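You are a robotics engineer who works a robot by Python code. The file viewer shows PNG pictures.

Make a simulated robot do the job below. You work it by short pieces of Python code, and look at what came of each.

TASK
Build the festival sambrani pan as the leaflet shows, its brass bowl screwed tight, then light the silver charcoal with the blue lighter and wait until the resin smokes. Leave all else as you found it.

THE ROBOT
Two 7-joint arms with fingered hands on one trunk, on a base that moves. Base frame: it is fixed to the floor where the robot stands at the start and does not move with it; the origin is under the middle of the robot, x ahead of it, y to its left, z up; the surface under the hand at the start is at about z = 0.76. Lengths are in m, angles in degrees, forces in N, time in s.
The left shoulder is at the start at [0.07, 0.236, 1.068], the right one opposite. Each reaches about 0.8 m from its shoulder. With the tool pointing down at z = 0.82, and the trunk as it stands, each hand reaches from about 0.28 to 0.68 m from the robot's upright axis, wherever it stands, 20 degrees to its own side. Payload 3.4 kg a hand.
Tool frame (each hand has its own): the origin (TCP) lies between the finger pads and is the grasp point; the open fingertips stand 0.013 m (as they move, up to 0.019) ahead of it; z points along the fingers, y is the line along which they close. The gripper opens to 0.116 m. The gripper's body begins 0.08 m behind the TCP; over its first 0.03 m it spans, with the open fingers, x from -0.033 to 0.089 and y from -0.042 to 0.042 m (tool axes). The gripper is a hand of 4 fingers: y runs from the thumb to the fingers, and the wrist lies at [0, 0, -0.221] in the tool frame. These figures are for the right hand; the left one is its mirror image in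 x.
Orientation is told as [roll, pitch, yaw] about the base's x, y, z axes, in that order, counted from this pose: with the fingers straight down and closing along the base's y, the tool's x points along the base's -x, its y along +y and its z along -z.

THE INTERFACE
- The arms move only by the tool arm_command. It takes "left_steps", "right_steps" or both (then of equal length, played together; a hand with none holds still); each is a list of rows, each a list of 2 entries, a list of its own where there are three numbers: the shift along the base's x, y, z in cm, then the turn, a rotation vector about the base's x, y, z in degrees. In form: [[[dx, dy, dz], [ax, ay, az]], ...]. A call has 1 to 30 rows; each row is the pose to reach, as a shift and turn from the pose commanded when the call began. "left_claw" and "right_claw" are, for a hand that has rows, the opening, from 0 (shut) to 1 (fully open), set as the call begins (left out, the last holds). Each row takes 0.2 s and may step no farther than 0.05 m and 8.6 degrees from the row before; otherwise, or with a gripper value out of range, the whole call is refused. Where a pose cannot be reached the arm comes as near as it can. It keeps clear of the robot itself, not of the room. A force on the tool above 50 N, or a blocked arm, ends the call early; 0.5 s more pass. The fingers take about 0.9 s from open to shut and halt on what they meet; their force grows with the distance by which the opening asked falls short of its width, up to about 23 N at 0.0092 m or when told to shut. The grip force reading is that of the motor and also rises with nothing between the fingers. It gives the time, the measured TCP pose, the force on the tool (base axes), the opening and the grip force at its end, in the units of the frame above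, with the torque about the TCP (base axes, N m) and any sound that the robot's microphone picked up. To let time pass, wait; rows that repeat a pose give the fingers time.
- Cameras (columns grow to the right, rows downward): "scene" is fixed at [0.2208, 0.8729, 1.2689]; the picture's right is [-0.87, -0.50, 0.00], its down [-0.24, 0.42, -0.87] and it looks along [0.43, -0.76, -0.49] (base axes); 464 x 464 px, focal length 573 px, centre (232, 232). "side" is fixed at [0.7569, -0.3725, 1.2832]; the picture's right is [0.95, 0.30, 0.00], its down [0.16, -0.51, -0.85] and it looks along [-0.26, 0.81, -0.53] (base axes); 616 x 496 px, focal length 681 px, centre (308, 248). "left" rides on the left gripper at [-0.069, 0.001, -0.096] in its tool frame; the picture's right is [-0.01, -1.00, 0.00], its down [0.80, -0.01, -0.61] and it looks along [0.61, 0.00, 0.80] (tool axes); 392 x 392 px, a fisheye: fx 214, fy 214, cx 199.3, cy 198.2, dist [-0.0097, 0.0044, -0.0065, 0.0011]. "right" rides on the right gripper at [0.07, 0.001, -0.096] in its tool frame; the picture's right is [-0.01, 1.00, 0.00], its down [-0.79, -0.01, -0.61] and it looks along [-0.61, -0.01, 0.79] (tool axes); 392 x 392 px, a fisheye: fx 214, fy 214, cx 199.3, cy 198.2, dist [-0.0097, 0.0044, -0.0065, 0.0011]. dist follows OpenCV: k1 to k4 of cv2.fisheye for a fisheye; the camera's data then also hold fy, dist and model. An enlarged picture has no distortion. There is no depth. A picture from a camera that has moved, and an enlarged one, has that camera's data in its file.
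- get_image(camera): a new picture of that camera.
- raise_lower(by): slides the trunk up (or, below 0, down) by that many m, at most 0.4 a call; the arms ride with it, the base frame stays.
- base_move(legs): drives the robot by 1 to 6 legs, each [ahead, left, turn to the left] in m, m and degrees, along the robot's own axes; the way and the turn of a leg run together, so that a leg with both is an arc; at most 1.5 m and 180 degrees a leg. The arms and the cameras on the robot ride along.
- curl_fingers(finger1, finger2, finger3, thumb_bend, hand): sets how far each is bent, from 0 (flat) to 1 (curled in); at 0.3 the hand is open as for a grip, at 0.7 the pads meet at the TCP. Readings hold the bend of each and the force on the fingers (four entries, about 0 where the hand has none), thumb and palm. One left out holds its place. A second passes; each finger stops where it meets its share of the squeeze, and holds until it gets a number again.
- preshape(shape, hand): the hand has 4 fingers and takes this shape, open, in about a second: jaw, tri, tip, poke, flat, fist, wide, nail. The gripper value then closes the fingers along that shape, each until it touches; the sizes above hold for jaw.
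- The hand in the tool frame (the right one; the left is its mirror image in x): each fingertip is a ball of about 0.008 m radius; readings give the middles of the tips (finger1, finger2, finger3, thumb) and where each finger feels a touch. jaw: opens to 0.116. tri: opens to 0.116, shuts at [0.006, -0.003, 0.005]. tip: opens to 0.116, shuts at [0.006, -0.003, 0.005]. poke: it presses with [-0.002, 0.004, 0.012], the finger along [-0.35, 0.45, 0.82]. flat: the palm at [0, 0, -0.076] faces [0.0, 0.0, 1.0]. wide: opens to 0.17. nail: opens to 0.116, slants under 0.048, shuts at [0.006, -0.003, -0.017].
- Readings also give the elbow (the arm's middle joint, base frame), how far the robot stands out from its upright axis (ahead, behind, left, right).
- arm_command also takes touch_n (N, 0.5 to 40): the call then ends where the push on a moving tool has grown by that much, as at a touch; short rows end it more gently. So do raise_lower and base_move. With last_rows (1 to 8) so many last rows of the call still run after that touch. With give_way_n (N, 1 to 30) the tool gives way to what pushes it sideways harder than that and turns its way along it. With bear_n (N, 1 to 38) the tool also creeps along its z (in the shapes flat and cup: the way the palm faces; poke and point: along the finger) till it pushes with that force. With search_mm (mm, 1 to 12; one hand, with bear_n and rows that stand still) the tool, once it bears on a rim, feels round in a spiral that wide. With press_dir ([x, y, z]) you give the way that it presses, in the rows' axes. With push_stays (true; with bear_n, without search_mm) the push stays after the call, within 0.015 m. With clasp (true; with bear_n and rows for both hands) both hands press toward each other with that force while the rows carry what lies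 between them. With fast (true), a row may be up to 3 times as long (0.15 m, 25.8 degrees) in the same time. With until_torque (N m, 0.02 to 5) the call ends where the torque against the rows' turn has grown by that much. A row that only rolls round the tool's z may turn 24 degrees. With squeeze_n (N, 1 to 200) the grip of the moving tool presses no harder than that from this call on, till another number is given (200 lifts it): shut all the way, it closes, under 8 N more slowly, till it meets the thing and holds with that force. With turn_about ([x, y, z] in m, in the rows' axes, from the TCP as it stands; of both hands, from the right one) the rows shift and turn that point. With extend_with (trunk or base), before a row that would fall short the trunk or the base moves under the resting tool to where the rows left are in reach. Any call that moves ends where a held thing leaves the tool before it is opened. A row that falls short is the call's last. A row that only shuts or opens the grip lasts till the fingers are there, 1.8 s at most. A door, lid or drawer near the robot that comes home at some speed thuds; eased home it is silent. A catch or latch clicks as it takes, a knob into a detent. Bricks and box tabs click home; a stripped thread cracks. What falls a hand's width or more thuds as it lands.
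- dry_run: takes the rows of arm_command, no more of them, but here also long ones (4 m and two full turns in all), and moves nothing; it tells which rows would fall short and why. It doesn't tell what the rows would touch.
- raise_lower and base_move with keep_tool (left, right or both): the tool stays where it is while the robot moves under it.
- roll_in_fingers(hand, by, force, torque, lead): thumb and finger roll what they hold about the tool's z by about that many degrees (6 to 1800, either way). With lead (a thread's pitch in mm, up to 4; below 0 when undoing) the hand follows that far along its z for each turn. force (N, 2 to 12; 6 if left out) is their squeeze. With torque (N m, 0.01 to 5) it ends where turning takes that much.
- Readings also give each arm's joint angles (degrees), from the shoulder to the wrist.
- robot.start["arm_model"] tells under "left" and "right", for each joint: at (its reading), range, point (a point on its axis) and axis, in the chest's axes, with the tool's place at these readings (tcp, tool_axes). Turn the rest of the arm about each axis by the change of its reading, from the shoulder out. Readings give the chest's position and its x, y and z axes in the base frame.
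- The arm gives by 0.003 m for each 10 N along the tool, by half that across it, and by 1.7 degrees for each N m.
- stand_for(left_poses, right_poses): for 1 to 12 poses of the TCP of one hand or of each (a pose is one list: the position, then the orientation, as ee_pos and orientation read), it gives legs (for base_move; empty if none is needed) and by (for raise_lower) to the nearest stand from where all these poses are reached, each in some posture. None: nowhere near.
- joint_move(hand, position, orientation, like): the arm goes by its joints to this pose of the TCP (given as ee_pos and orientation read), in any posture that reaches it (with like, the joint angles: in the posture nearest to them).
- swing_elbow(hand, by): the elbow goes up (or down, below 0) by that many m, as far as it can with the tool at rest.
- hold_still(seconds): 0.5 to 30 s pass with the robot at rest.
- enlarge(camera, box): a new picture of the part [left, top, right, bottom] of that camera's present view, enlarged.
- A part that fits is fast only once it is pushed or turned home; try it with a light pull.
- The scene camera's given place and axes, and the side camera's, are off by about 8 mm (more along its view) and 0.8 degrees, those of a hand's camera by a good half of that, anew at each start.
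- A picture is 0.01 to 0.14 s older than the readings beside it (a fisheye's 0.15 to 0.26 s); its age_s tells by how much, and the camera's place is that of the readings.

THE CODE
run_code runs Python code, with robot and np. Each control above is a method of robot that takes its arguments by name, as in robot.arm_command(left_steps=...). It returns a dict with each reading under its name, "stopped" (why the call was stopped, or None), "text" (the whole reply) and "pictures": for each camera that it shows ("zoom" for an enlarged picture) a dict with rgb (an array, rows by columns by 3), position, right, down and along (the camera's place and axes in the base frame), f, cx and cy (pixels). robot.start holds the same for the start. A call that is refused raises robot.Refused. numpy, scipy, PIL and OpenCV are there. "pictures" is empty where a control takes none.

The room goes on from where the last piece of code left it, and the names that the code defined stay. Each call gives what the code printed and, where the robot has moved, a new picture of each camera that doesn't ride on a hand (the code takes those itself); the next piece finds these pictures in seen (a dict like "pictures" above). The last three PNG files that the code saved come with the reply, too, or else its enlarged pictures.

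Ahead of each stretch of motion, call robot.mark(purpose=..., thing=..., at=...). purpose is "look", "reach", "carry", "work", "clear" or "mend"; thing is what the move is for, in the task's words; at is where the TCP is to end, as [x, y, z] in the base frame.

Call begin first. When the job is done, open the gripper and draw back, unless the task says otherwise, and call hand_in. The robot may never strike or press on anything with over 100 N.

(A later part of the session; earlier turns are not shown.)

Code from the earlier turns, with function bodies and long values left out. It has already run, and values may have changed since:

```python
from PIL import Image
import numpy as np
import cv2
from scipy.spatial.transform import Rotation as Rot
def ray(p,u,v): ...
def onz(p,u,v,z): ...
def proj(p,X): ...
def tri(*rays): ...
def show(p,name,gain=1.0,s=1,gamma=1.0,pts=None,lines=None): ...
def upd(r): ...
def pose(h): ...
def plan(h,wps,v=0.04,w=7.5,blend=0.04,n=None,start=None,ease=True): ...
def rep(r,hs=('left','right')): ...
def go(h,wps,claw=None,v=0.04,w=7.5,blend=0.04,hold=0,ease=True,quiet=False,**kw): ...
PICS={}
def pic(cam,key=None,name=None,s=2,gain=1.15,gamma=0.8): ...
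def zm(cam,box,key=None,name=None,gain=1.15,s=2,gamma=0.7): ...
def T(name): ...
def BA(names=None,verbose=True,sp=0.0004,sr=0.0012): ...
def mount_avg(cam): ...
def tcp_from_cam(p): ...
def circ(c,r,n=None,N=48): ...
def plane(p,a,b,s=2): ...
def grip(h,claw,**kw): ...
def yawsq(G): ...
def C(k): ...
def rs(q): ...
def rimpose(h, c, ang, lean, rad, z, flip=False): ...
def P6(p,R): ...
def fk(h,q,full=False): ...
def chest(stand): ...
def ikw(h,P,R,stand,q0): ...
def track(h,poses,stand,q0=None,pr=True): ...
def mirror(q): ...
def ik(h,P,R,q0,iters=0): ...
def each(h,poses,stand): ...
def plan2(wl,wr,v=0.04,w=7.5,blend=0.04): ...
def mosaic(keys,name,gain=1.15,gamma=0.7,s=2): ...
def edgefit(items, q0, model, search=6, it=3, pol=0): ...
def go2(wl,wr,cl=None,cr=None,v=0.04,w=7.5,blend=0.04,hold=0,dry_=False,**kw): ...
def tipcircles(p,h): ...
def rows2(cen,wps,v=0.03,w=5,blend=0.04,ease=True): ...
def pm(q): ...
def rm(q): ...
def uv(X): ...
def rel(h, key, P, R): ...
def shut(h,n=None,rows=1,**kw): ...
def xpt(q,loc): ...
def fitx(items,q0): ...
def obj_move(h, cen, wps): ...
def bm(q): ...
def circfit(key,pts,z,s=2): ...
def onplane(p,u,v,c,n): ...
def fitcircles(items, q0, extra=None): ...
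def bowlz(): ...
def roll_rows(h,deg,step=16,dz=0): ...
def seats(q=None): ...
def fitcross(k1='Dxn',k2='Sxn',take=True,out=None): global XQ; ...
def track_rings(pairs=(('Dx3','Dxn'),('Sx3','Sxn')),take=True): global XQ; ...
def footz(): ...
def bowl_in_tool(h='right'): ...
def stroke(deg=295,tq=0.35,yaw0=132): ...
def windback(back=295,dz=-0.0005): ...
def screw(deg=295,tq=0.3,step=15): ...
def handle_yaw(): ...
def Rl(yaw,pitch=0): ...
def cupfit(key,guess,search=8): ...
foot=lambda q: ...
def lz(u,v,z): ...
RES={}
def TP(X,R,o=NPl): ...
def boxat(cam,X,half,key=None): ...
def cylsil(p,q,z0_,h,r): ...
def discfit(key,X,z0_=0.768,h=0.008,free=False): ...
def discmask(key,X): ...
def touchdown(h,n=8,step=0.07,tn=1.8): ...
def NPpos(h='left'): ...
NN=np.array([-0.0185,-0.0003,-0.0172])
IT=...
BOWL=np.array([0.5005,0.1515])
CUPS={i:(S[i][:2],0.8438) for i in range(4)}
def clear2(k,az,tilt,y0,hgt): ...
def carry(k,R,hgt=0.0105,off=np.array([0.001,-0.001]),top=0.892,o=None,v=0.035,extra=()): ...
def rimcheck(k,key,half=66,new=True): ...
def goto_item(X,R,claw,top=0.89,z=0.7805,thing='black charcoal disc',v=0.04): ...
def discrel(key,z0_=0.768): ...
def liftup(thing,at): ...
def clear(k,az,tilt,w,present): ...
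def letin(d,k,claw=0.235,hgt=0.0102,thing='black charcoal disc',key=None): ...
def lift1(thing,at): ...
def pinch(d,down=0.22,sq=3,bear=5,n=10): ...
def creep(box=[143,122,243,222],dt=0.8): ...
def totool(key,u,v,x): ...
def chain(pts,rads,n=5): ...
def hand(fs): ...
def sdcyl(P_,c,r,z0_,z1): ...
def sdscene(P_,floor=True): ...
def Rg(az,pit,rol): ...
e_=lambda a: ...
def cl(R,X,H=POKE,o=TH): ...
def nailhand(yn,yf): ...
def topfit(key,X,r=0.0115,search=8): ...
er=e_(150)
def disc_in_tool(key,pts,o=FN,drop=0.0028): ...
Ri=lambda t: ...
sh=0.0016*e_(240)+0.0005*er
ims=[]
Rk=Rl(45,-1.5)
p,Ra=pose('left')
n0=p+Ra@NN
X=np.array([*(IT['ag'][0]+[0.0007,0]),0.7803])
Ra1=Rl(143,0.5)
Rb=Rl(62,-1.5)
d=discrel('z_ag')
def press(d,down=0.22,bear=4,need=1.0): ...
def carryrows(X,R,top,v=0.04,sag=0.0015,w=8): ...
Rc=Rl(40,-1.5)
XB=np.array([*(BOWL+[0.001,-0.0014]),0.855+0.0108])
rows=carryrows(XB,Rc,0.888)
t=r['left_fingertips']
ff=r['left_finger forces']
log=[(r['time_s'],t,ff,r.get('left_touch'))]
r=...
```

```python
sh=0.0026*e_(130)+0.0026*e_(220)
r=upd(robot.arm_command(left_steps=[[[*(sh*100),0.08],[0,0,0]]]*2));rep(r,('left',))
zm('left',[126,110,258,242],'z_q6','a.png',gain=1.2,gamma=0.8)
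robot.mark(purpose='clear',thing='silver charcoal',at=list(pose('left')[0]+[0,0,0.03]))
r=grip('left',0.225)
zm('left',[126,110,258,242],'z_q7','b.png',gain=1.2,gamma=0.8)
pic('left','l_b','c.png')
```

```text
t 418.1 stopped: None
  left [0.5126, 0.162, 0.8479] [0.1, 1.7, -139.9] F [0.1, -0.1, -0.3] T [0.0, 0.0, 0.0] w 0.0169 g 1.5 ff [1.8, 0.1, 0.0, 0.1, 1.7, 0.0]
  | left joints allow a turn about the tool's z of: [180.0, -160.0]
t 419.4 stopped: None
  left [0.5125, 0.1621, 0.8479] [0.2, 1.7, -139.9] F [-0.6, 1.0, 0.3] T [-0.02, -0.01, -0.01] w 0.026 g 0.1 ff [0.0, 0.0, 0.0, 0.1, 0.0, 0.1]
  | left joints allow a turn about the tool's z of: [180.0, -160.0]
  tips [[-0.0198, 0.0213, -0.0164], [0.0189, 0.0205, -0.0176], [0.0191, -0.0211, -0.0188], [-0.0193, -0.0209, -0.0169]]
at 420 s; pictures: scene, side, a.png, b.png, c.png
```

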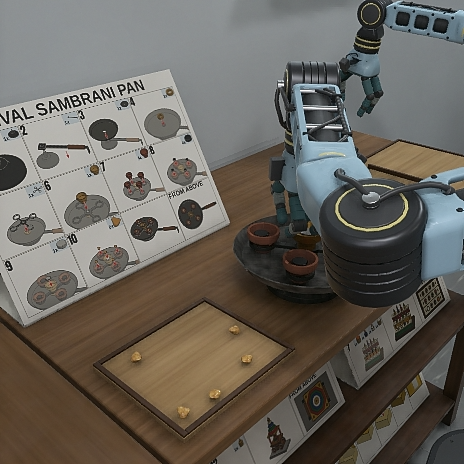

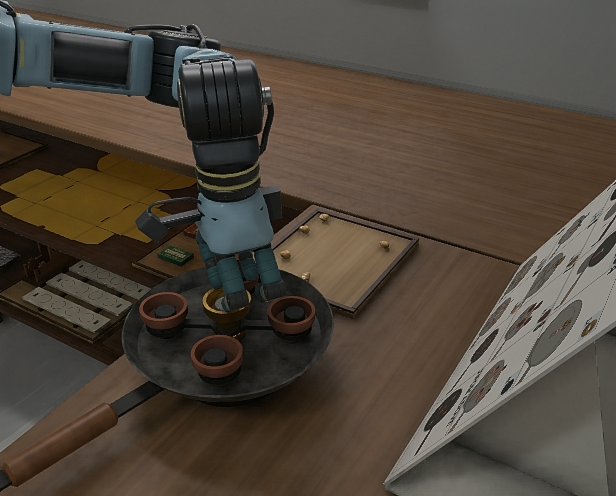

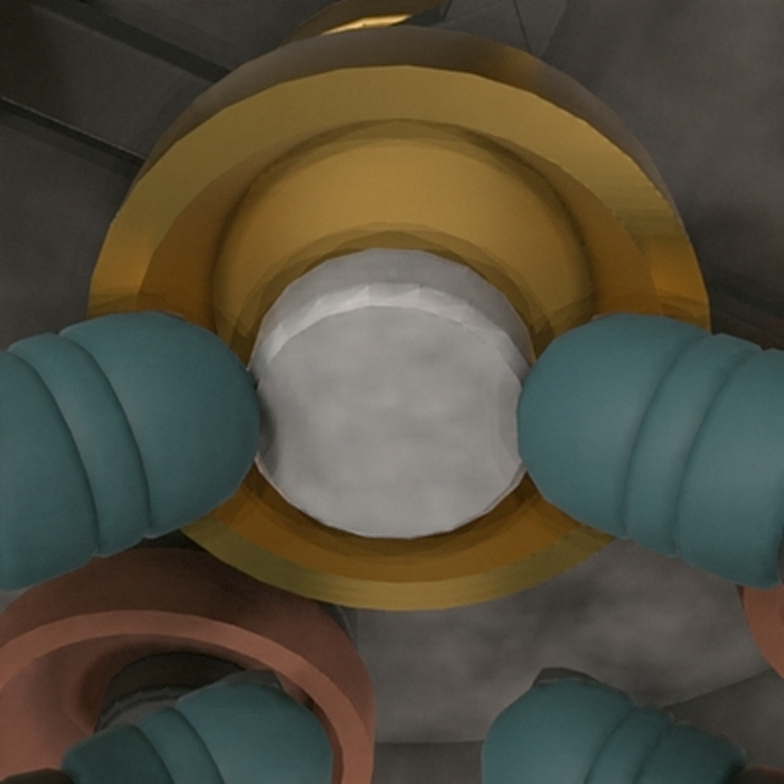

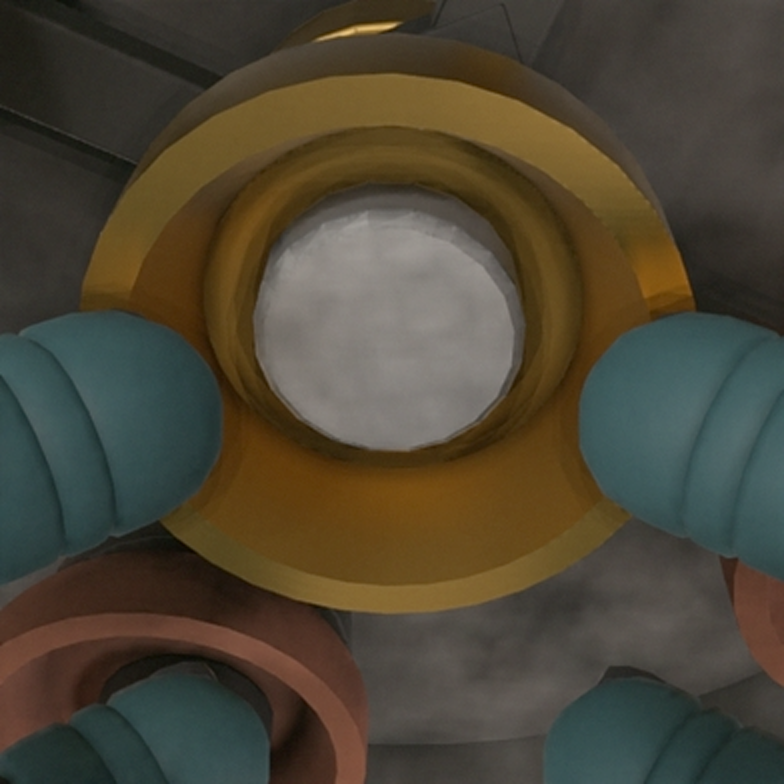

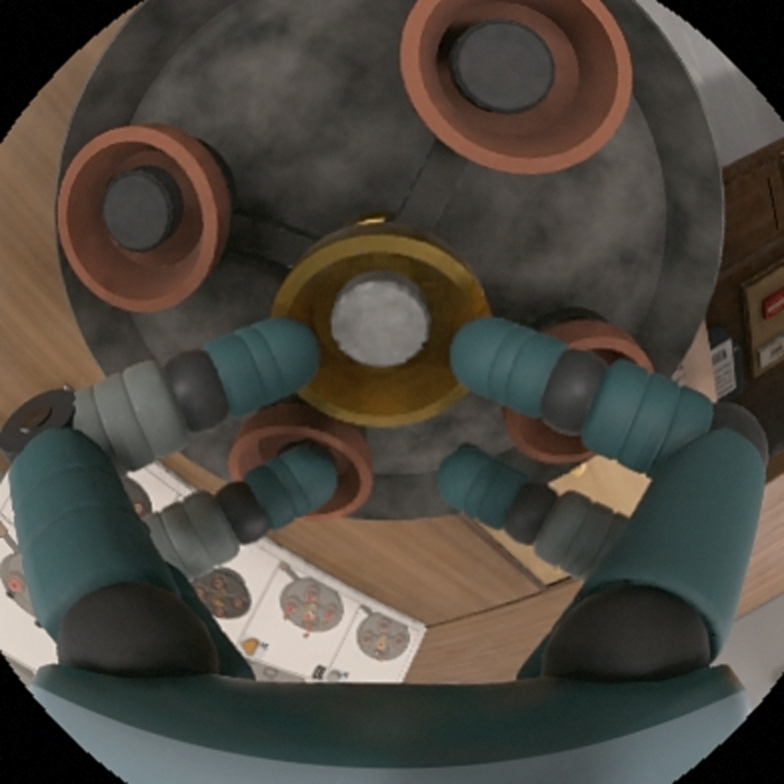

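```python
for k in RES:
    a=C('rs_'+k);b=C('rd_'+k)
    def cen(p):
        im=cv2.GaussianBlur(np.asarray(p['rgb']).astype(np.float32),(0,0),1.5);s=(im[...,0]-im[...,2])/(im[...,0]+1);H_,W_=s.shape
        bg=np.median(s);m=(s>bg+0.09).astype(np.uint8);m=cv2.morphologyEx(m,cv2.MORPH_CLOSE,np.ones((15,15),np.uint8))
        cs=cv2.findContours(m,cv2.RETR_EXTERNAL,cv2.CHAIN_APPROX_NONE)[0];c=min([c for c in cs if cv2.contourArea(c)>1500],key=lambda c:np.linalg.norm(c.mean(0)[0]-[W_/2,H_/2]));x,y,w,h=cv2.boundingRect(c);return x+w/2,y+h/2,w,h
    try:
        ca,cb=cen(a),cen(b);X,e=tri(ray(a,*ca[:2]),ray(b,*cb[:2]))
        print(k,X,e,'size',[round(v*np.linalg.norm(X-p['position'])/p['f']*1000,1) for p,c in[(a,ca),(b,cb)] for v in c[2:]])
    except Exception as ex: print(k,ex)
pres=list(RES)
for k in RES:
    for tl in(2,9):
        print(k,tl,[(az,clear(k,az,tl,0.024,pres)[0]) for az in range(-75,196,15)])
for k in CUPS:
    print(k,[(az,clear2(k,az,5,0.018,0.0075)[0]) for az in range(-75,196,15)])
```

```text
r1 [0.5291 0.3253 0.7734] [0.0002, 0.0002] size [np.float64(15.2), np.float64(13.5), np.float64(14.5), np.float64(14.3)]
r2 [0.4869 0.3683 0.7723] [0.0, 0.0] size [np.float64(15.3), np.float64(13.6), np.float64(15.1), np.float64(15.5)]
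r3 [0.4875 0.4432 0.7751] [0.0017, 0.0017] size [np.float64(15.2), np.float64(14.7), np.float64(46.4), np.float64(38.8)]
r4 [0.5097 0.479  0.768 ] [0.0007, 0.0007] size [np.float64(15.9), np.float64(16.1), np.float64(57.6), np.float64(33.1)]
r5 [0.612  0.4341 0.7723] [0.001, 0.001] size [np.float64(15.0), np.float64(15.5), np.float64(14.2), np.float64(15.5)]
r1 2 [(-75, -1.7), (-60, -6.9), (-45, -9.2), (-30, -5.5), (-15, -2.8), (0, -2.7), (15, -2.0), (30, -0.1), (45, 2.6), (60, 7.2), (75, 3.9), (90, -0.4), (105, 0.9), (120, 0.8), (135, -1.2), (150, -2.3), (165, -2.7), (180, -2.4), (195, -6.6)]
r1 9 [(-75, 2.9), (-60, -4.4), (-45, -8.6), (-30, -7.6), (-15, -2.9), (0, -2.8), (15, -2.1), (30, -0.3), (45, 2.3), (60, 6.7), (75, 7.2), (90, 3.6), (105, 3.8), (120, 0.6), (135, -1.2), (150, -2.4), (165, -2.7), (180, -2.9), (195, -7.9)]
r2 2 [(-75, 0.2), (-60, 2.3), (-45, 5.7), (-30, 4.6), (-15, 0.6), (0, -0.6), (15, 4.2), (30, 3.0), (45, 0.7), (60, -0.3), (75, -0.5), (90, -1.7), (105, -1.7), (120, -1.7), (135, -1.7), (150, -1.7), (165, -0.4), (180, -1.7), (195, -1.7)]
r2 9 [(-75, 0.0), (-60, 2.1), (-45, 5.2), (-30, 6.5), (-15, 3.5), (0, 3.4), (15, 6.2), (30, 2.7), (45, 0.5), (60, -0.4), (75, -0.6), (90, -0.4), (105, 0.7), (120, 2.9), (135, 2.9), (150, 2.9), (165, 3.6), (180, 2.9), (195, 2.9)]
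r3 2 [(-75, -3.0), (-60, -3.0), (-45, -2.7), (-30, -0.9), (-15, -0.5), (0, 1.0), (15, -2.3), (30, -8.3), (45, -10.0), (60, -8.0), (75, -7.9), (90, -10.0), (105, -8.8), (120, -3.0), (135, -2.2), (150, -0.5), (165, -1.3), (180, 1.7), (195, -2.0)]
r3 9 [(-75, -3.1), (-60, -3.1), (-45, -2.8), (-30, -1.4), (-15, -0.2), (0, 1.0), (15, -2.3), (30, -4.2), (45, -6.0), (60, -4.5), (75, -4.4), (90, -6.0), (105, -4.9), (120, -3.1), (135, -2.3), (150, -0.1), (165, -1.8), (180, 1.6), (195, -2.1)]
r4 2 [(-75, -8.8), (-60, -3.0), (-45, -3.0), (-30, -3.0), (-15, -3.0), (0, -3.0), (15, -3.0), (30, -3.0), (45, -2.6), (60, -3.0), (75, -3.0), (90, -3.0), (105, -2.6), (120, -3.0), (135, -3.0), (150, -3.0), (165, -3.0), (180, -3.0), (195, -3.0)]
r4 9 [(-75, -4.9), (-60, -3.1), (-45, -3.1), (-30, -3.1), (-15, -3.1), (0, -3.1), (15, -3.1), (30, -3.1), (45, -2.6), (60, -3.1), (75, -3.1), (90, -3.1), (105, -2.6), (120, -3.0), (135, -3.1), (150, -3.1), (165, -3.1), (180, -3.1), (195, -3.1)]
r5 2 [(-75, -1.7), (-60, -1.7), (-45, -1.7), (-30, -1.7), (-15, 0.2), (0, -1.7), (15, -1.7), (30, -1.7), (45, -1.7), (60, -1.7), (75, -1.7), (90, -1.7), (105, -1.7), (120, -1.7), (135, -1.5), (150, 1.5), (165, 5.4), (180, 5.6), (195, 6.0)]
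r5 9 [(-75, 0.3), (-60, 2.7), (-45, 2.9), (-30, 2.9), (-15, 3.9), (0, 2.9), (15, 2.9), (30, 2.8), (45, 0.3), (60, -0.8), (75, -1.4), (90, -1.1), (105, -0.3), (120, 1.5), (135, 3.0), (150, 5.7), (165, 5.3), (180, 5.3), (195, 5.5)]
0 [(-75, -1.9), (-60, -1.0), (-45, 3.6), (-30, 8.2), (-15, 8.2), (0, 8.2), (15, 8.2), (30, 8.2), (45, 8.2), (60, 8.2), (75, 4.2), (90, -0.5), (105, -1.6), (120, 0.4), (135, -2.6), (150, -5.7), (165, -7.9), (180, -5.6), (195, -2.7)]
1 [(-75, -2.2), (-60, -4.8), (-45, -7.9), (-30, -5.9), (-15, -2.9), (0, 0.8), (15, -1.6), (30, -0.7), (45, 3.9), (60, 8.2), (75, 8.2), (90, 8.2), (105, 8.2), (120, 8.2), (135, 8.2), (150, 8.2), (165, 4.6), (180, -0.1), (195, -1.4)]
2 [(-75, -1.3), (-60, 0.9), (-45, -2.4), (-30, -5.7), (-15, -7.9), (0, -4.8), (15, -1.9), (30, -4.8), (45, -7.9), (60, -5.7), (75, -2.7), (90, 0.7), (105, -1.6), (120, -0.5), (135, 4.2), (150, 8.2), (165, 8.2), (180, 8.2), (195, 8.2)]
3 [(-75, 8.2), (-60, 8.2), (-45, 8.2), (-30, 8.2), (-15, 4.1), (0, -0.5), (15, -1.5), (30, 0.7), (45, -2.7), (60, -5.7), (75, -7.9), (90, -5.3), (105, -2.4), (120, -5.4), (135, -7.9), (150, -6.0), (165, -2.9), (180, 0.3), (195, -1.8)]
b [(-75, 8.2), (-60, 8.2), (-45, 8.2), (-30, 8.2), (-15, 8.2), (0, 8.2), (15, 8.2), (30, 8.2), (45, 8.2), (60, 8.2), (75, 8.2), (90, 8.2), (105, 8.2), (120, 8.2), (135, 8.2), (150, 8.2), (165, 8.2), (180, 8.2), (195, 8.2)]
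at 420 s; pictures: none, as the robot has not moved
```

```python
Rk=Rl(60,-2)
r=goto_item(RES['r1'][:2]+[0.0012,-0.0008],Rk,0.225,top=0.895,z=0.7815,thing='resin')
zm('left',[153,132,233,212],'z_r1','a.png',gain=1.3)
X=np.array([*RES['r1'][:2],0.776])
zm('side',boxat('side',X,22),None,'b.png',s=1.5)
zm('scene',boxat('scene',X,22),None,'c.png',s=1.5)
tp,tR=tcp_from_cam(PICS['z_r1']);print(tp+tR@NN)
```

```text
t 423.7 stopped: None
  left [0.5399, 0.341, 0.7657] [0.0, 2.0, -120.5] F [0.3, 0.0, 0.2] T [-0.01, 0.03, 0.01] w 0.0254 g 0.0 ff [0.0, 0.0, 0.1, 0.0, 0.0, 0.0]
  | left joints allow a turn about the tool's z of: [170.0, -170.0]
[0.5301 0.3241 0.7799]
at 424 s; pictures: scene, side, a.png, b.png, c.png
```

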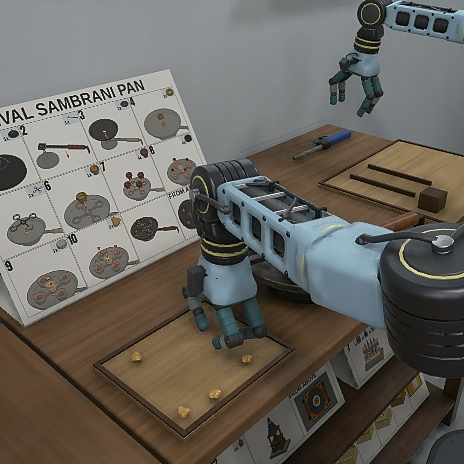

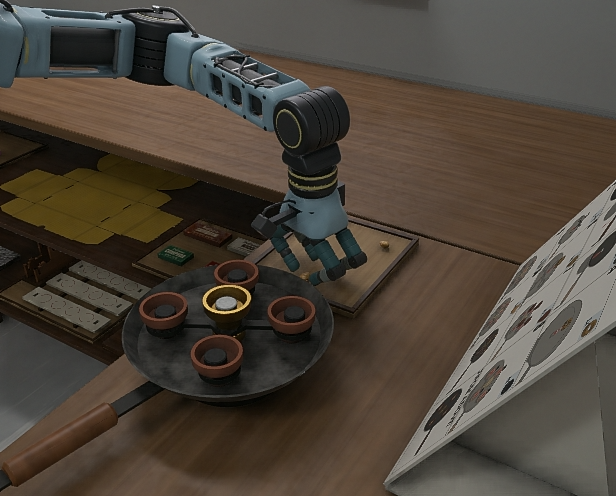

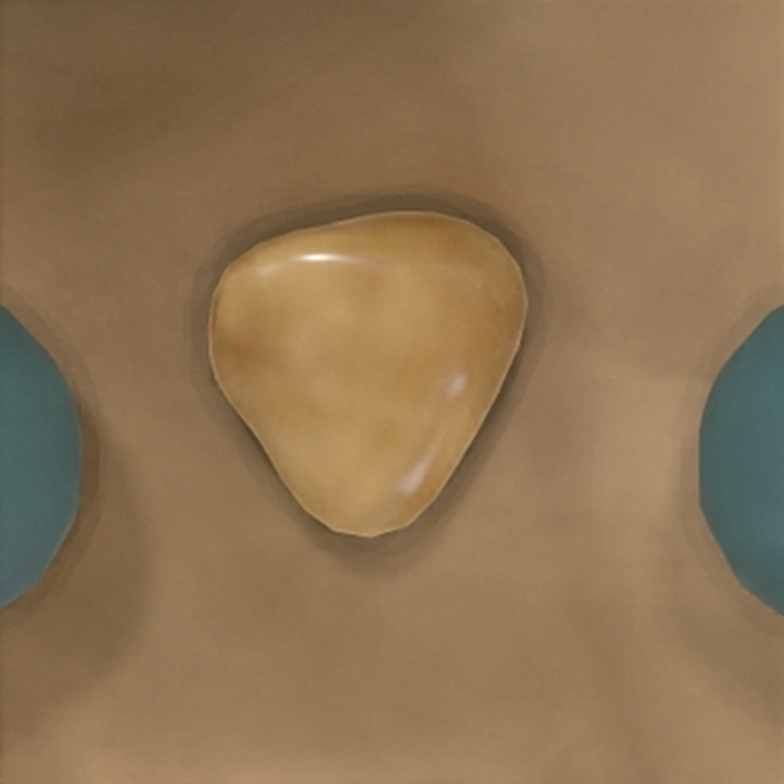

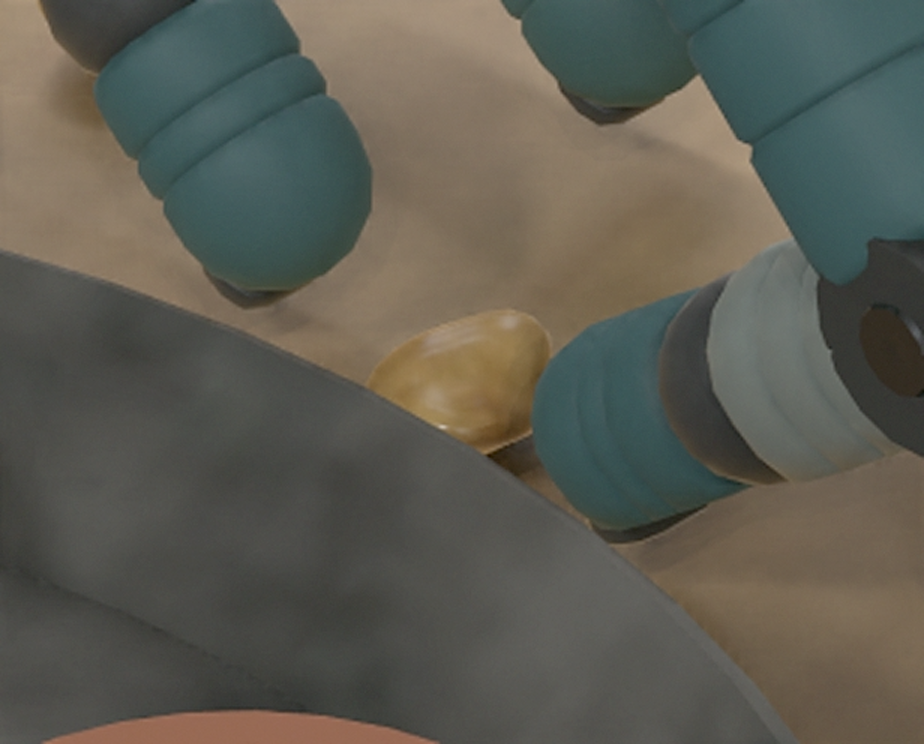

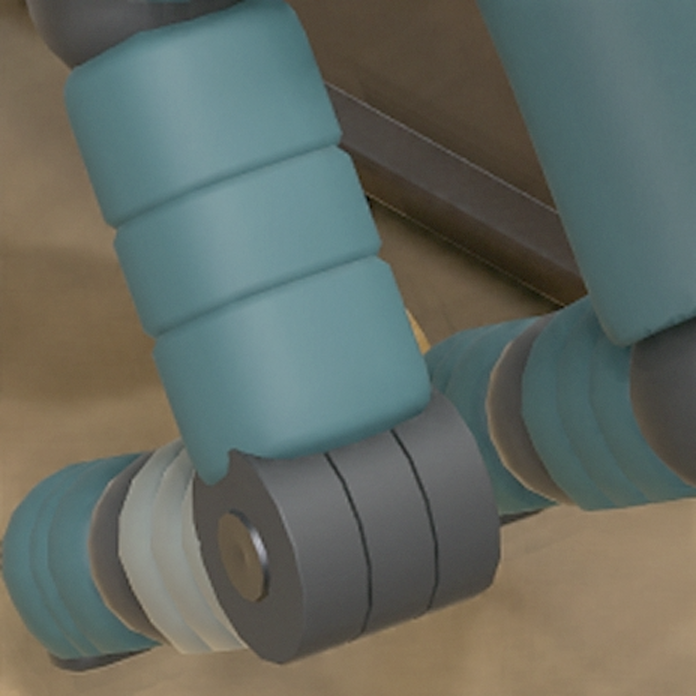

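```python
d=-0.0031*e_(60)+0.001*e_(-30)
r=upd(robot.arm_command(left_steps=[[[*(d*100),-0.05],[0,0,0]]]))
r=press(np.zeros(2),down=0.2,bear=2.5,need=0.5)
zm('left',[153,132,233,212],'z_r1','a.png',gain=1.3)
r=upd(robot.arm_command(left_steps=[[[0,0,-0.005*(i+1)],[0,0,0]] for i in range(7)],left_claw=0.06,squeeze_n=4,bear_n=2.5));rep(r,('left',));print(r['left_fingertips'],r.get('left_touch'))
zm('left',[153,132,233,212],'z_r1b','b.png',gain=1.3)
zm('side',boxat('side',X,22),None,'c.png',s=1.5)
```

```text
t 425.3 stopped: None
  left [0.5387, 0.3393, 0.7622] [-0.1, 2.0, -120.5] F [-0.3, 0.6, 0.6] T [0.0, 0.02, 0.03] w 0.0254 g 0.0 ff [0.0, 0.1, 0.0, 0.0, 0.0, 0.0]
  | left joints allow a turn about the tool's z of: [170.0, -170.0]
t 426.0 stopped: None
  left [0.5383, 0.3388, 0.7603] [0.0, 1.9, -120.5] F [-0.2, -1.9, 2.2] T [-0.08, 0.04, 0.02] w 0.0255 g 0.1 ff [1.7, 0.0, 0.1, 0.1, 1.2, 0.0]
  | left joints allow a turn about the tool's z of: [170.0, -170.0]
t 428.1 stopped: None
  left [0.5397, 0.3385, 0.7588] [0.0, 1.9, -120.5] F [-0.2, 0.4, 3.7] T [-0.07, 0.06, -0.05] w 0.0068 g 0.9 ff [1.0, 0.1, 0.1, 0.0, 2.4, 0.0]
  | left joints allow a turn about the tool's z of: [170.0, -170.0]
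[[-0.0185, 0.0105, -0.0186], [0.0193, 0.0102, -0.018], [0.0197, -0.0101, -0.0177], [-0.0191, -0.0105, -0.0195]] [[-0.0226, 0.0067, -0.01], None, None, [-0.0226, -0.0061, -0.0108]]
at 428 s; pictures: scene, side, a.png, b.png, c.png
```

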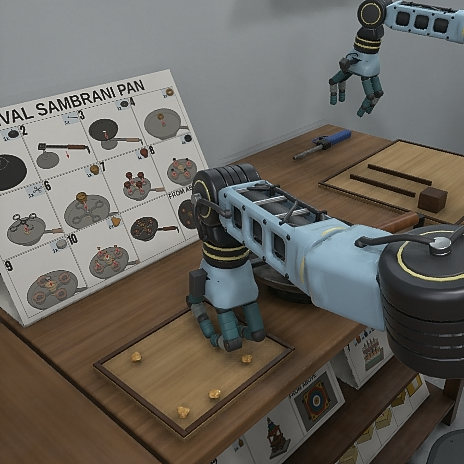

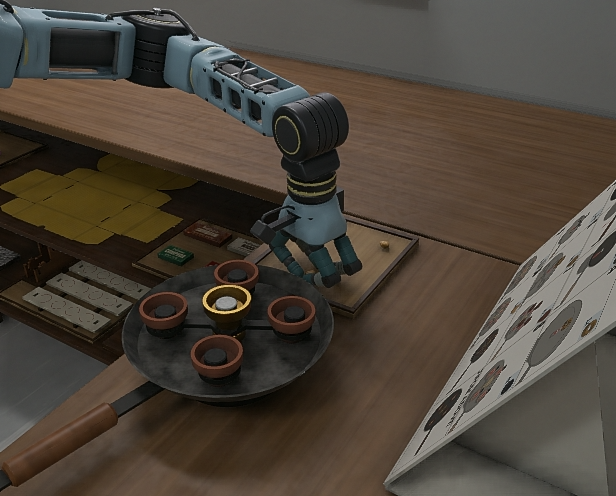

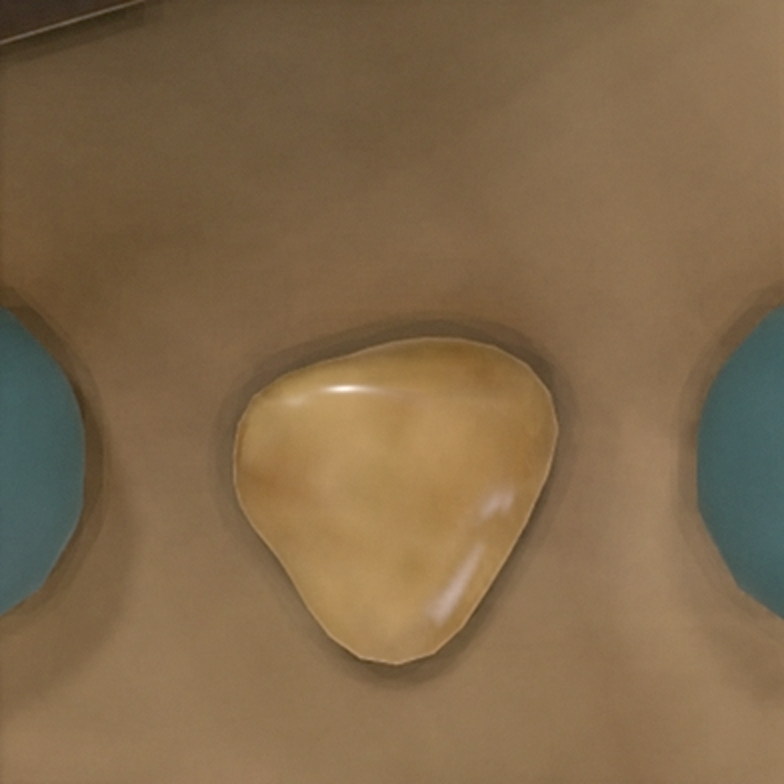

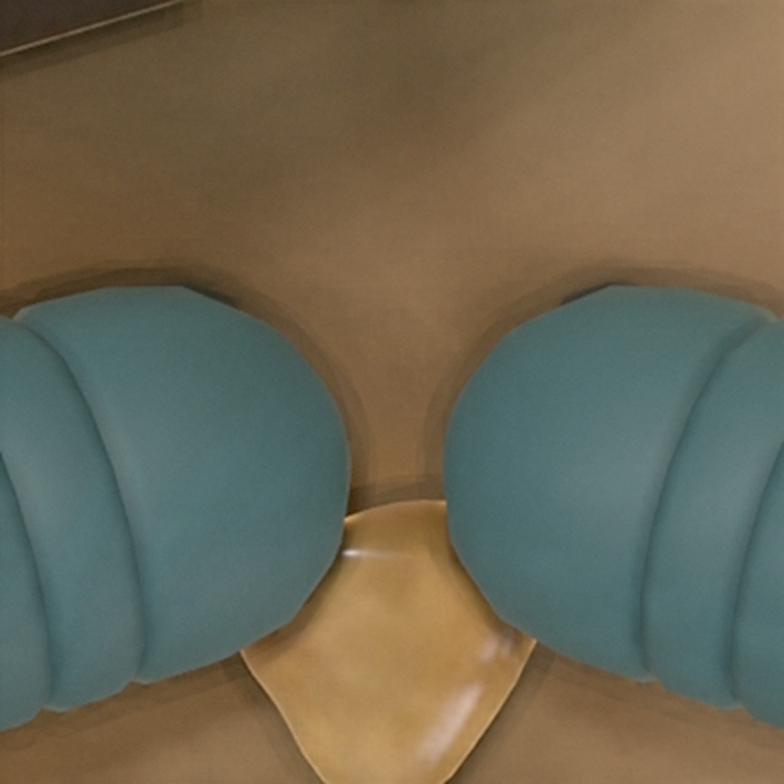

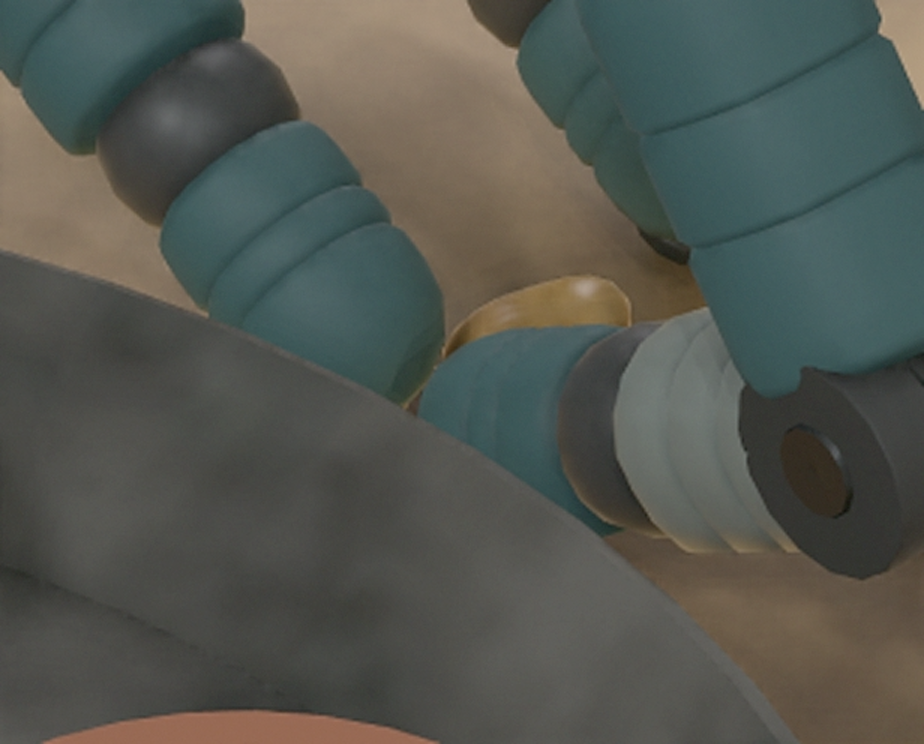

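```python
robot.mark(purpose='mend',thing='resin',at=list(pose('left')[0]+[*(0.0115*e_(60)),0]))
r=upd(robot.arm_command(left_steps=[[[0,0,0.2],[0,0,0]],[[0,0,0.25],[0,0,0]],[[0,0,0.25],[0,0,0]]]+[[[*(1.15*t*e_(60)),0.25],[0,0,0]] for t in(0.1,0.4,0.75,1,1)],left_claw=0.215,squeeze_n=10));rep(r,('left',))
def lumpmask(key):
    p=C(key);im=cv2.GaussianBlur(np.asarray(p['rgb']).astype(np.float32),(0,0),1.2);s=(im[...,0]-im[...,2])/(im[...,0]+1)
    sm=cv2.GaussianBlur(s,(0,0),1);thr=np.median(sm[sm>0.1])+0.1
    m=((sm>thr)).astype(np.uint8);m=cv2.morphologyEx(m,cv2.MORPH_OPEN,np.ones((5,5),np.uint8));m=cv2.morphologyEx(m,cv2.MORPH_CLOSE,np.ones((21,21),np.uint8))
    cs=[c for c in cv2.findContours(m,cv2.RETR_EXTERNAL,cv2.CHAIN_APPROX_NONE)[0] if cv2.contourArea(c)>4000]
    c=min(cs,key=lambda c:np.linalg.norm(c.mean(0)[0]-[195,210]));return cv2.convexHull(c)
def lumprel(key,zc=0.7738,name='a.png'):
    zm('left',[153,132,233,212],key);c=lumpmask(key);x,y,w,h=cv2.boundingRect(c);M=cv2.moments(c);u=(x+w/2+M['m10']/M['m00'])/2;v=(y+h/2+M['m01']/M['m00'])/2
    tp,tR=tcp_from_cam(PICS[key]);n=tp+tR@NN;X=onz(C(key),u,v,zc)
    show(C(key),name,1.3,2,0.7,pts=[X],lines=[[onz(C(key),*q[0],zc) for q in list(c)+[c[0]]]])
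    print('lump',X,'tips',n,'lump-tips (tool mm)',np.round(tR.T@(X-n)*1000,1),'size px',w,h);return (X-n)[:2]
d=lumprel('z_r1')
zm('side',boxat('side',X+[0.005,0.008,0],22),'zs_r','b.png',s=1.5)
```

```text
t 430.1 stopped: None
  left [0.5455, 0.3485, 0.7607] [0.0, 2.0, -120.5] F [-1.2, -0.2, 1.2] T [-0.02, 0.02, 0.0] w 0.0257 g 0.1 ff [0.1, 0.0, 0.0, 0.0, 1.6, 0.0]
  | left joints allow a turn about the tool's z of: [170.0, -170.0]
lump [0.5332 0.33   0.7738] tips [0.5355 0.3319 0.7765] lump-tips (tool mm) [-2.9 -1.1  2.6] size px 130 125
at 430 s; pictures: scene, side, a.png, b.png
```

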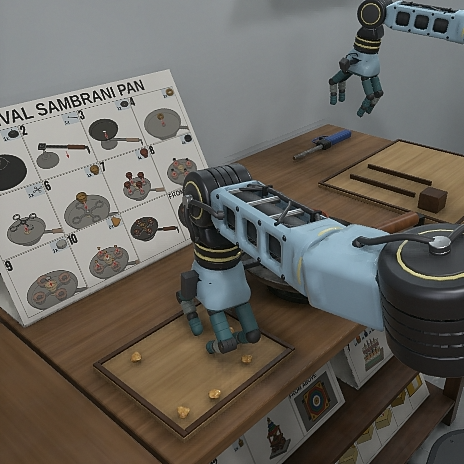

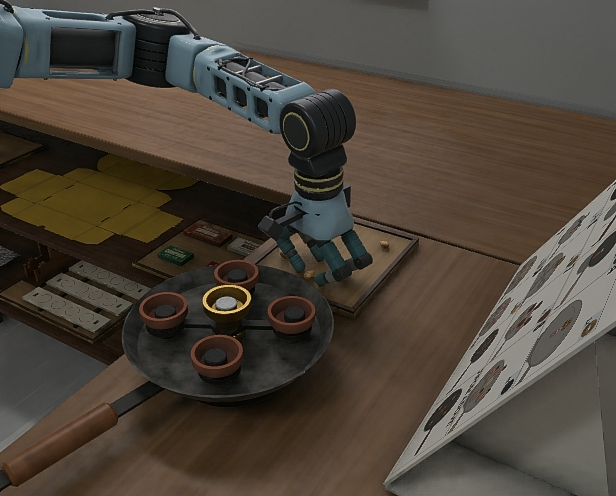

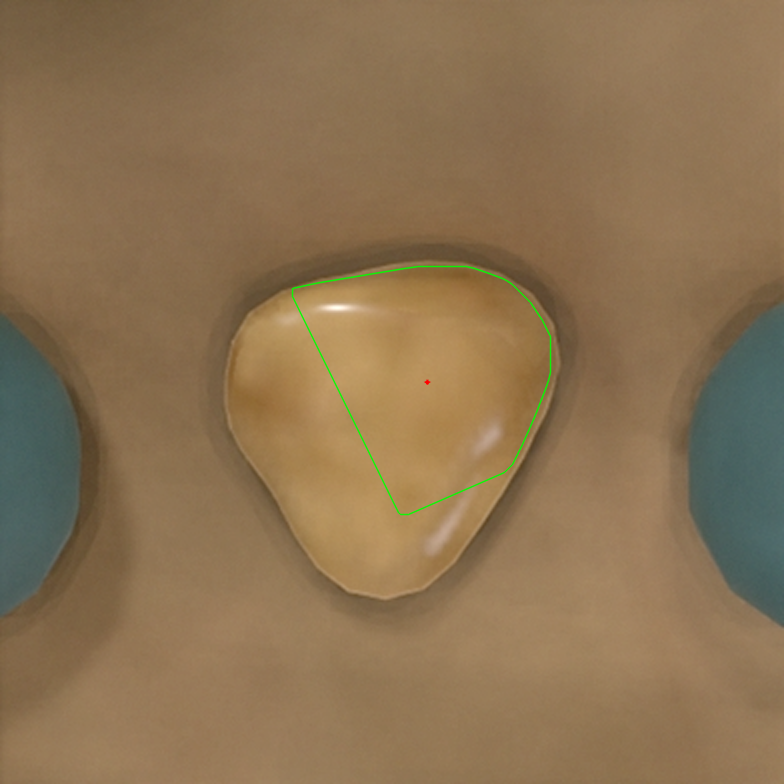

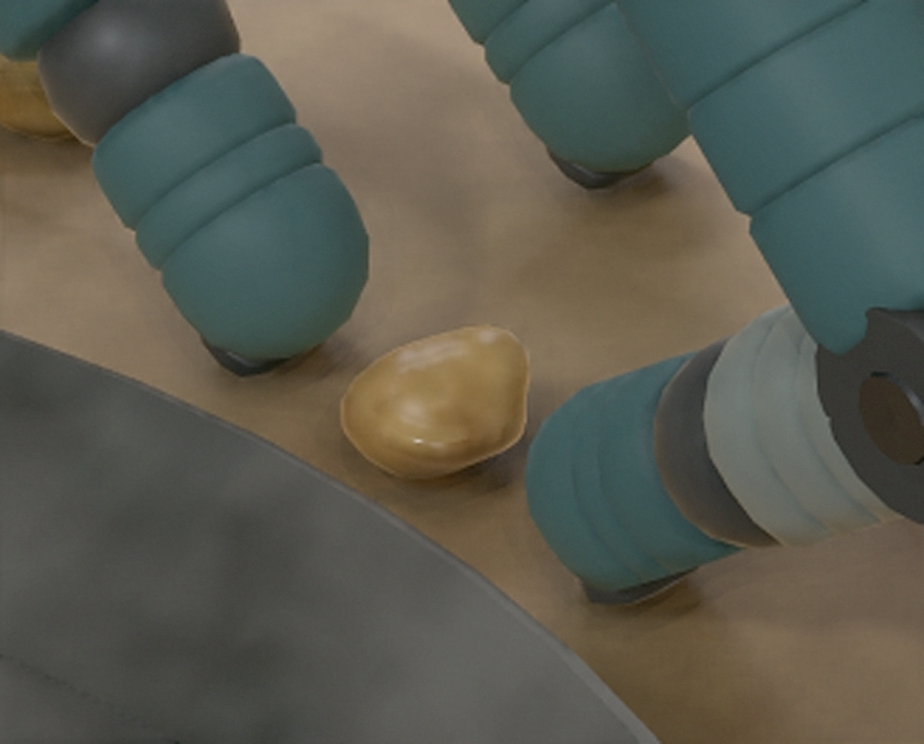

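```python
r=upd(robot.arm_command(left_steps=[[[0,0,-0.005*(i+1)],[0,0,0]] for i in range(6)],left_claw=0.078,squeeze_n=4));rep(r,('left',));print(r['left_fingertips'],r.get('left_touch'))
zm('left',[153,132,233,212],'z_r1b','a.png',gain=1.3)
zm('side',boxat('side',X+[0.005,0.008,0],22),'zs_r','b.png',s=1.5)
```

```text
t 432.1 stopped: None
  left [0.5456, 0.3488, 0.7604] [0.0, 2.0, -120.5] F [0.4, 0.1, 0.1] T [0.01, 0.04, -0.01] w 0.0106 g 3.2 ff [1.8, 0.0, 0.0, 0.0, 1.7, 0.0]
  | left joints allow a turn about the tool's z of: [170.0, -170.0]
[[-0.0192, 0.0135, -0.0182], [0.0188, 0.0117, -0.0191], [0.0189, -0.0105, -0.0187], [-0.0189, -0.012, -0.0173]] [[-0.0201, 0.0063, -0.0162], None, None, [-0.0207, -0.0072, -0.0158]]
at 432 s; pictures: scene, side, a.png, b.png
```

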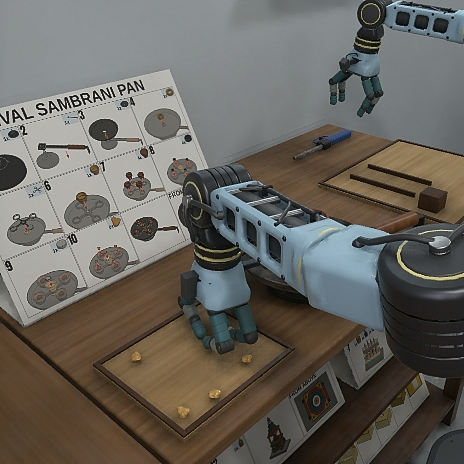

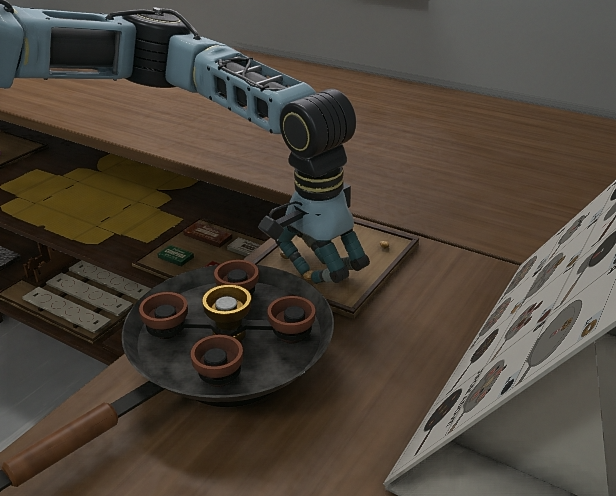

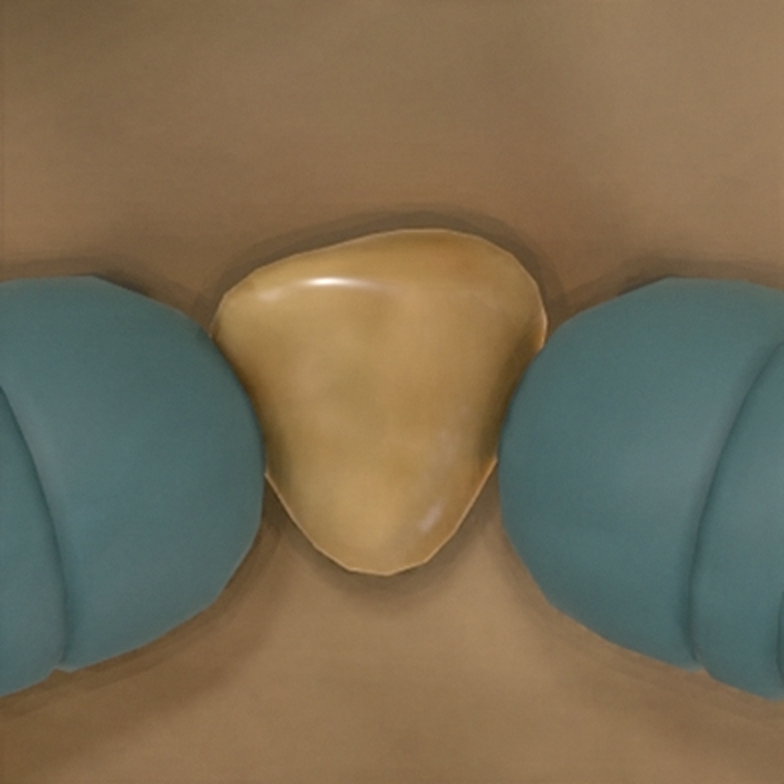

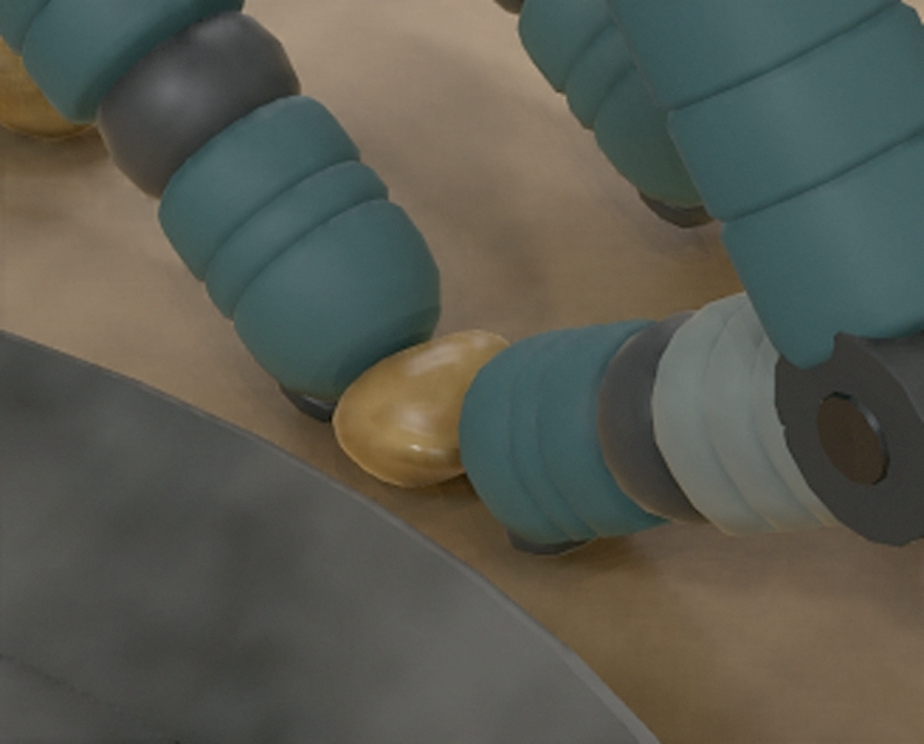

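```python
robot.mark(purpose='carry',thing='resin',at=list(TP([*BOWL,0.8625],Rk,NN)))
ims=[zm('left',[153,132,233,212],None)['rgb']]
r=upd(robot.arm_command(left_steps=[[[0,0,0.4],[0,0,0]],[[0,0,0.6],[0,0,0]]]));rep(r,('left',));print(r['left_fingertips'],r.get('left_touch'))
ims.append(zm('left',[153,132,233,212],None)['rgb'])
if r['left_finger forces'][0]>0.3:
    r=upd(robot.hold_still(seconds=1.0));rep(r,('left',));print(r['left_fingertips'],r.get('left_touch'))
    ims.append(zm('left',[153,132,233,212],None)['rgb'])
Image.fromarray(np.clip(255*(np.hstack([np.asarray(i) for i in ims])/255.)**0.7*1.3,0,255).astype(np.uint8)).save('a.png')
zm('side',boxat('side',X+[0.005,0.008,0],22),'zs_r','b.png',s=1.5)
```

```text
t 433.2 stopped: stopped in row 2 (left hand): the held thing left the tool; the commanded pose is now the measured one
  left [0.5446, 0.3488, 0.7641] [0.0, 2.0, -120.5] F [-0.3, 0.1, 0.6] T [0.0, -0.02, -0.01] w 0.0092 g 0.0 ff [0.0, 0.0, 0.0, 0.0, 0.0, 0.1]
  | left joints allow a turn about the tool's z of: [170.0, -170.0]
  | stopped in row 2 (left hand): the held thing left the tool; the commanded pose is now the measured one
[[-0.0189, 0.0125, -0.0171], [0.0194, 0.0116, -0.0167], [0.019, -0.0132, -0.0168], [-0.0187, -0.012, -0.0169]] None
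at 433 s; pictures: scene, side, a.png, b.png
```

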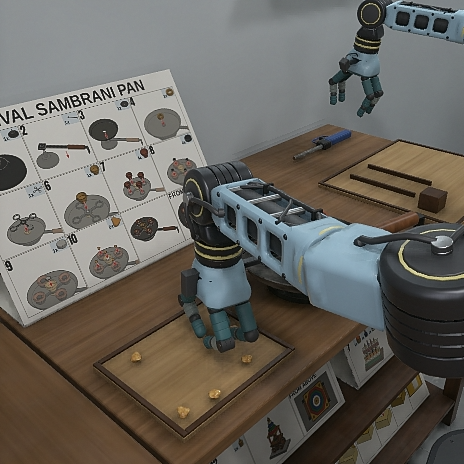

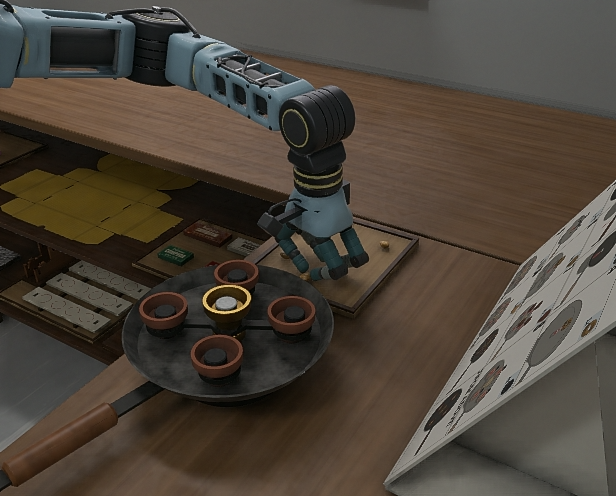

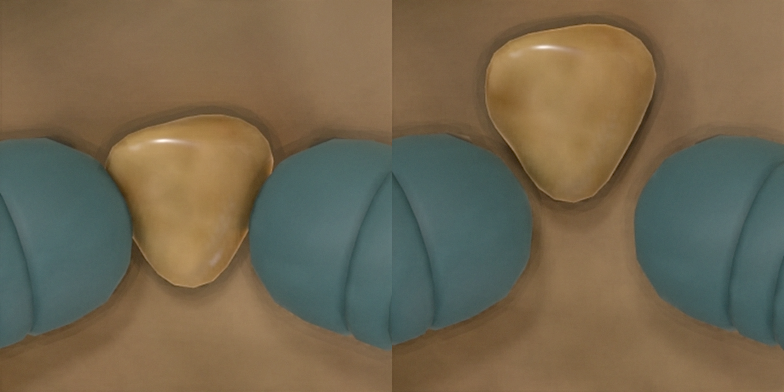

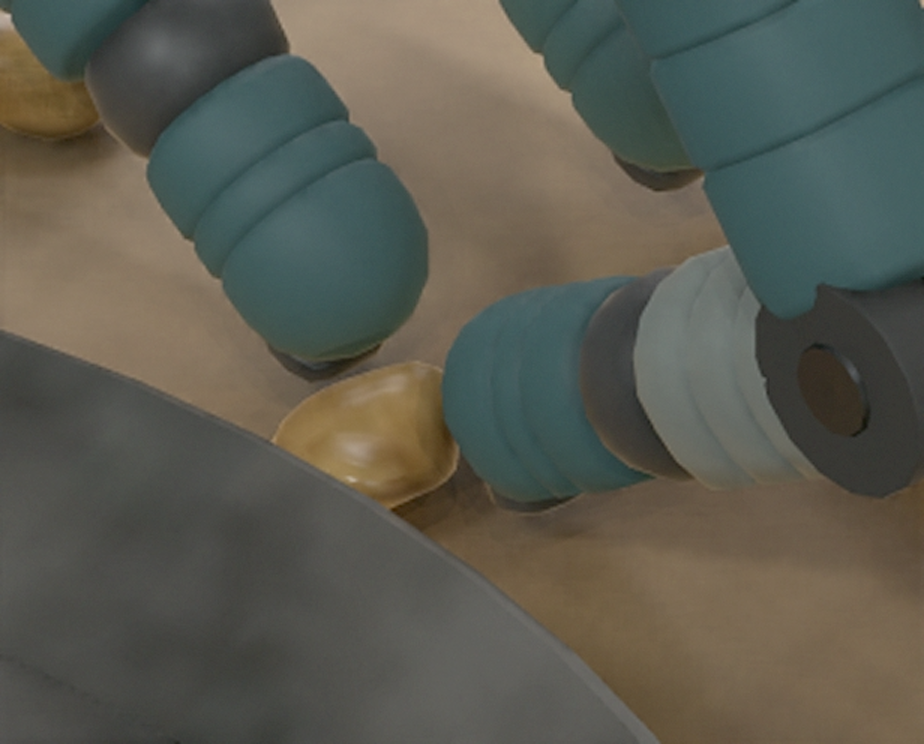

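```python
tp,tR=tcp_from_cam(PICS['z_r1']);n=tp+tR@NN
for nm,a,b in[('A',(385,545),(490,362)),('B',(280,375),(490,425)),('C',(490,325),(385,420)),('cen',(392,420),(437,402))]:
    X_,e=tri(ray(C('z_r1'),a[0]/2,a[1]/2),ray(C('zs_r'),b[0]/1.5,b[1]/1.5));print(nm,X_,e)
pic('left','l_r',None)
ims=[]
for key in ['l_k1','l_k1b','l_k2','l_k2b','l_r']:
    row=[]
    for k in RES:
        X_=np.array([*RES[k][:2],0.774]);p=C(key);d_=X_-np.array(p['position']);
        # re-render a level, perspective view of the lump
        al=d_/np.linalg.norm(d_);rt=np.cross(al,[0,0,1]);rt/=np.linalg.norm(rt);dn=np.cross(al,rt)
        g=np.linspace(-0.013,0.013,40);UV=np.array([[proj(p,X_+rt*x+dn*y) for x in g] for y in g],np.float32);UV=cv2.resize(UV,(200,200))
        im=cv2.remap(np.asarray(p['rgb']),UV[...,0]-0.5,UV[...,1]-0.5,cv2.INTER_CUBIC);im=np.clip(255*(im/255.)**0.7*1.25,0,255).astype(np.uint8)
        cv2.putText(im,'%s az%d el%d'%(k,np.degrees(np.arctan2(al[1],al[0])),np.degrees(-np.arcsin(al[2]))),(3,14),0,0.5,(255,255,255),1);row.append(im)
    ims.append(np.hstack(row))
Image.fromarray(np.vstack(ims)).save('a.png')
```

```text
A [0.5372 0.3334 0.7784] [0.0002, 0.0002]
B [0.5383 0.3262 0.7764] [0.0011, 0.0011]
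C [0.5297 0.3291 0.7739] [0.0002, 0.0002]
cen [0.5342 0.3291 0.7768] [0.0002, 0.0002]
at 433 s; pictures: a.png
```

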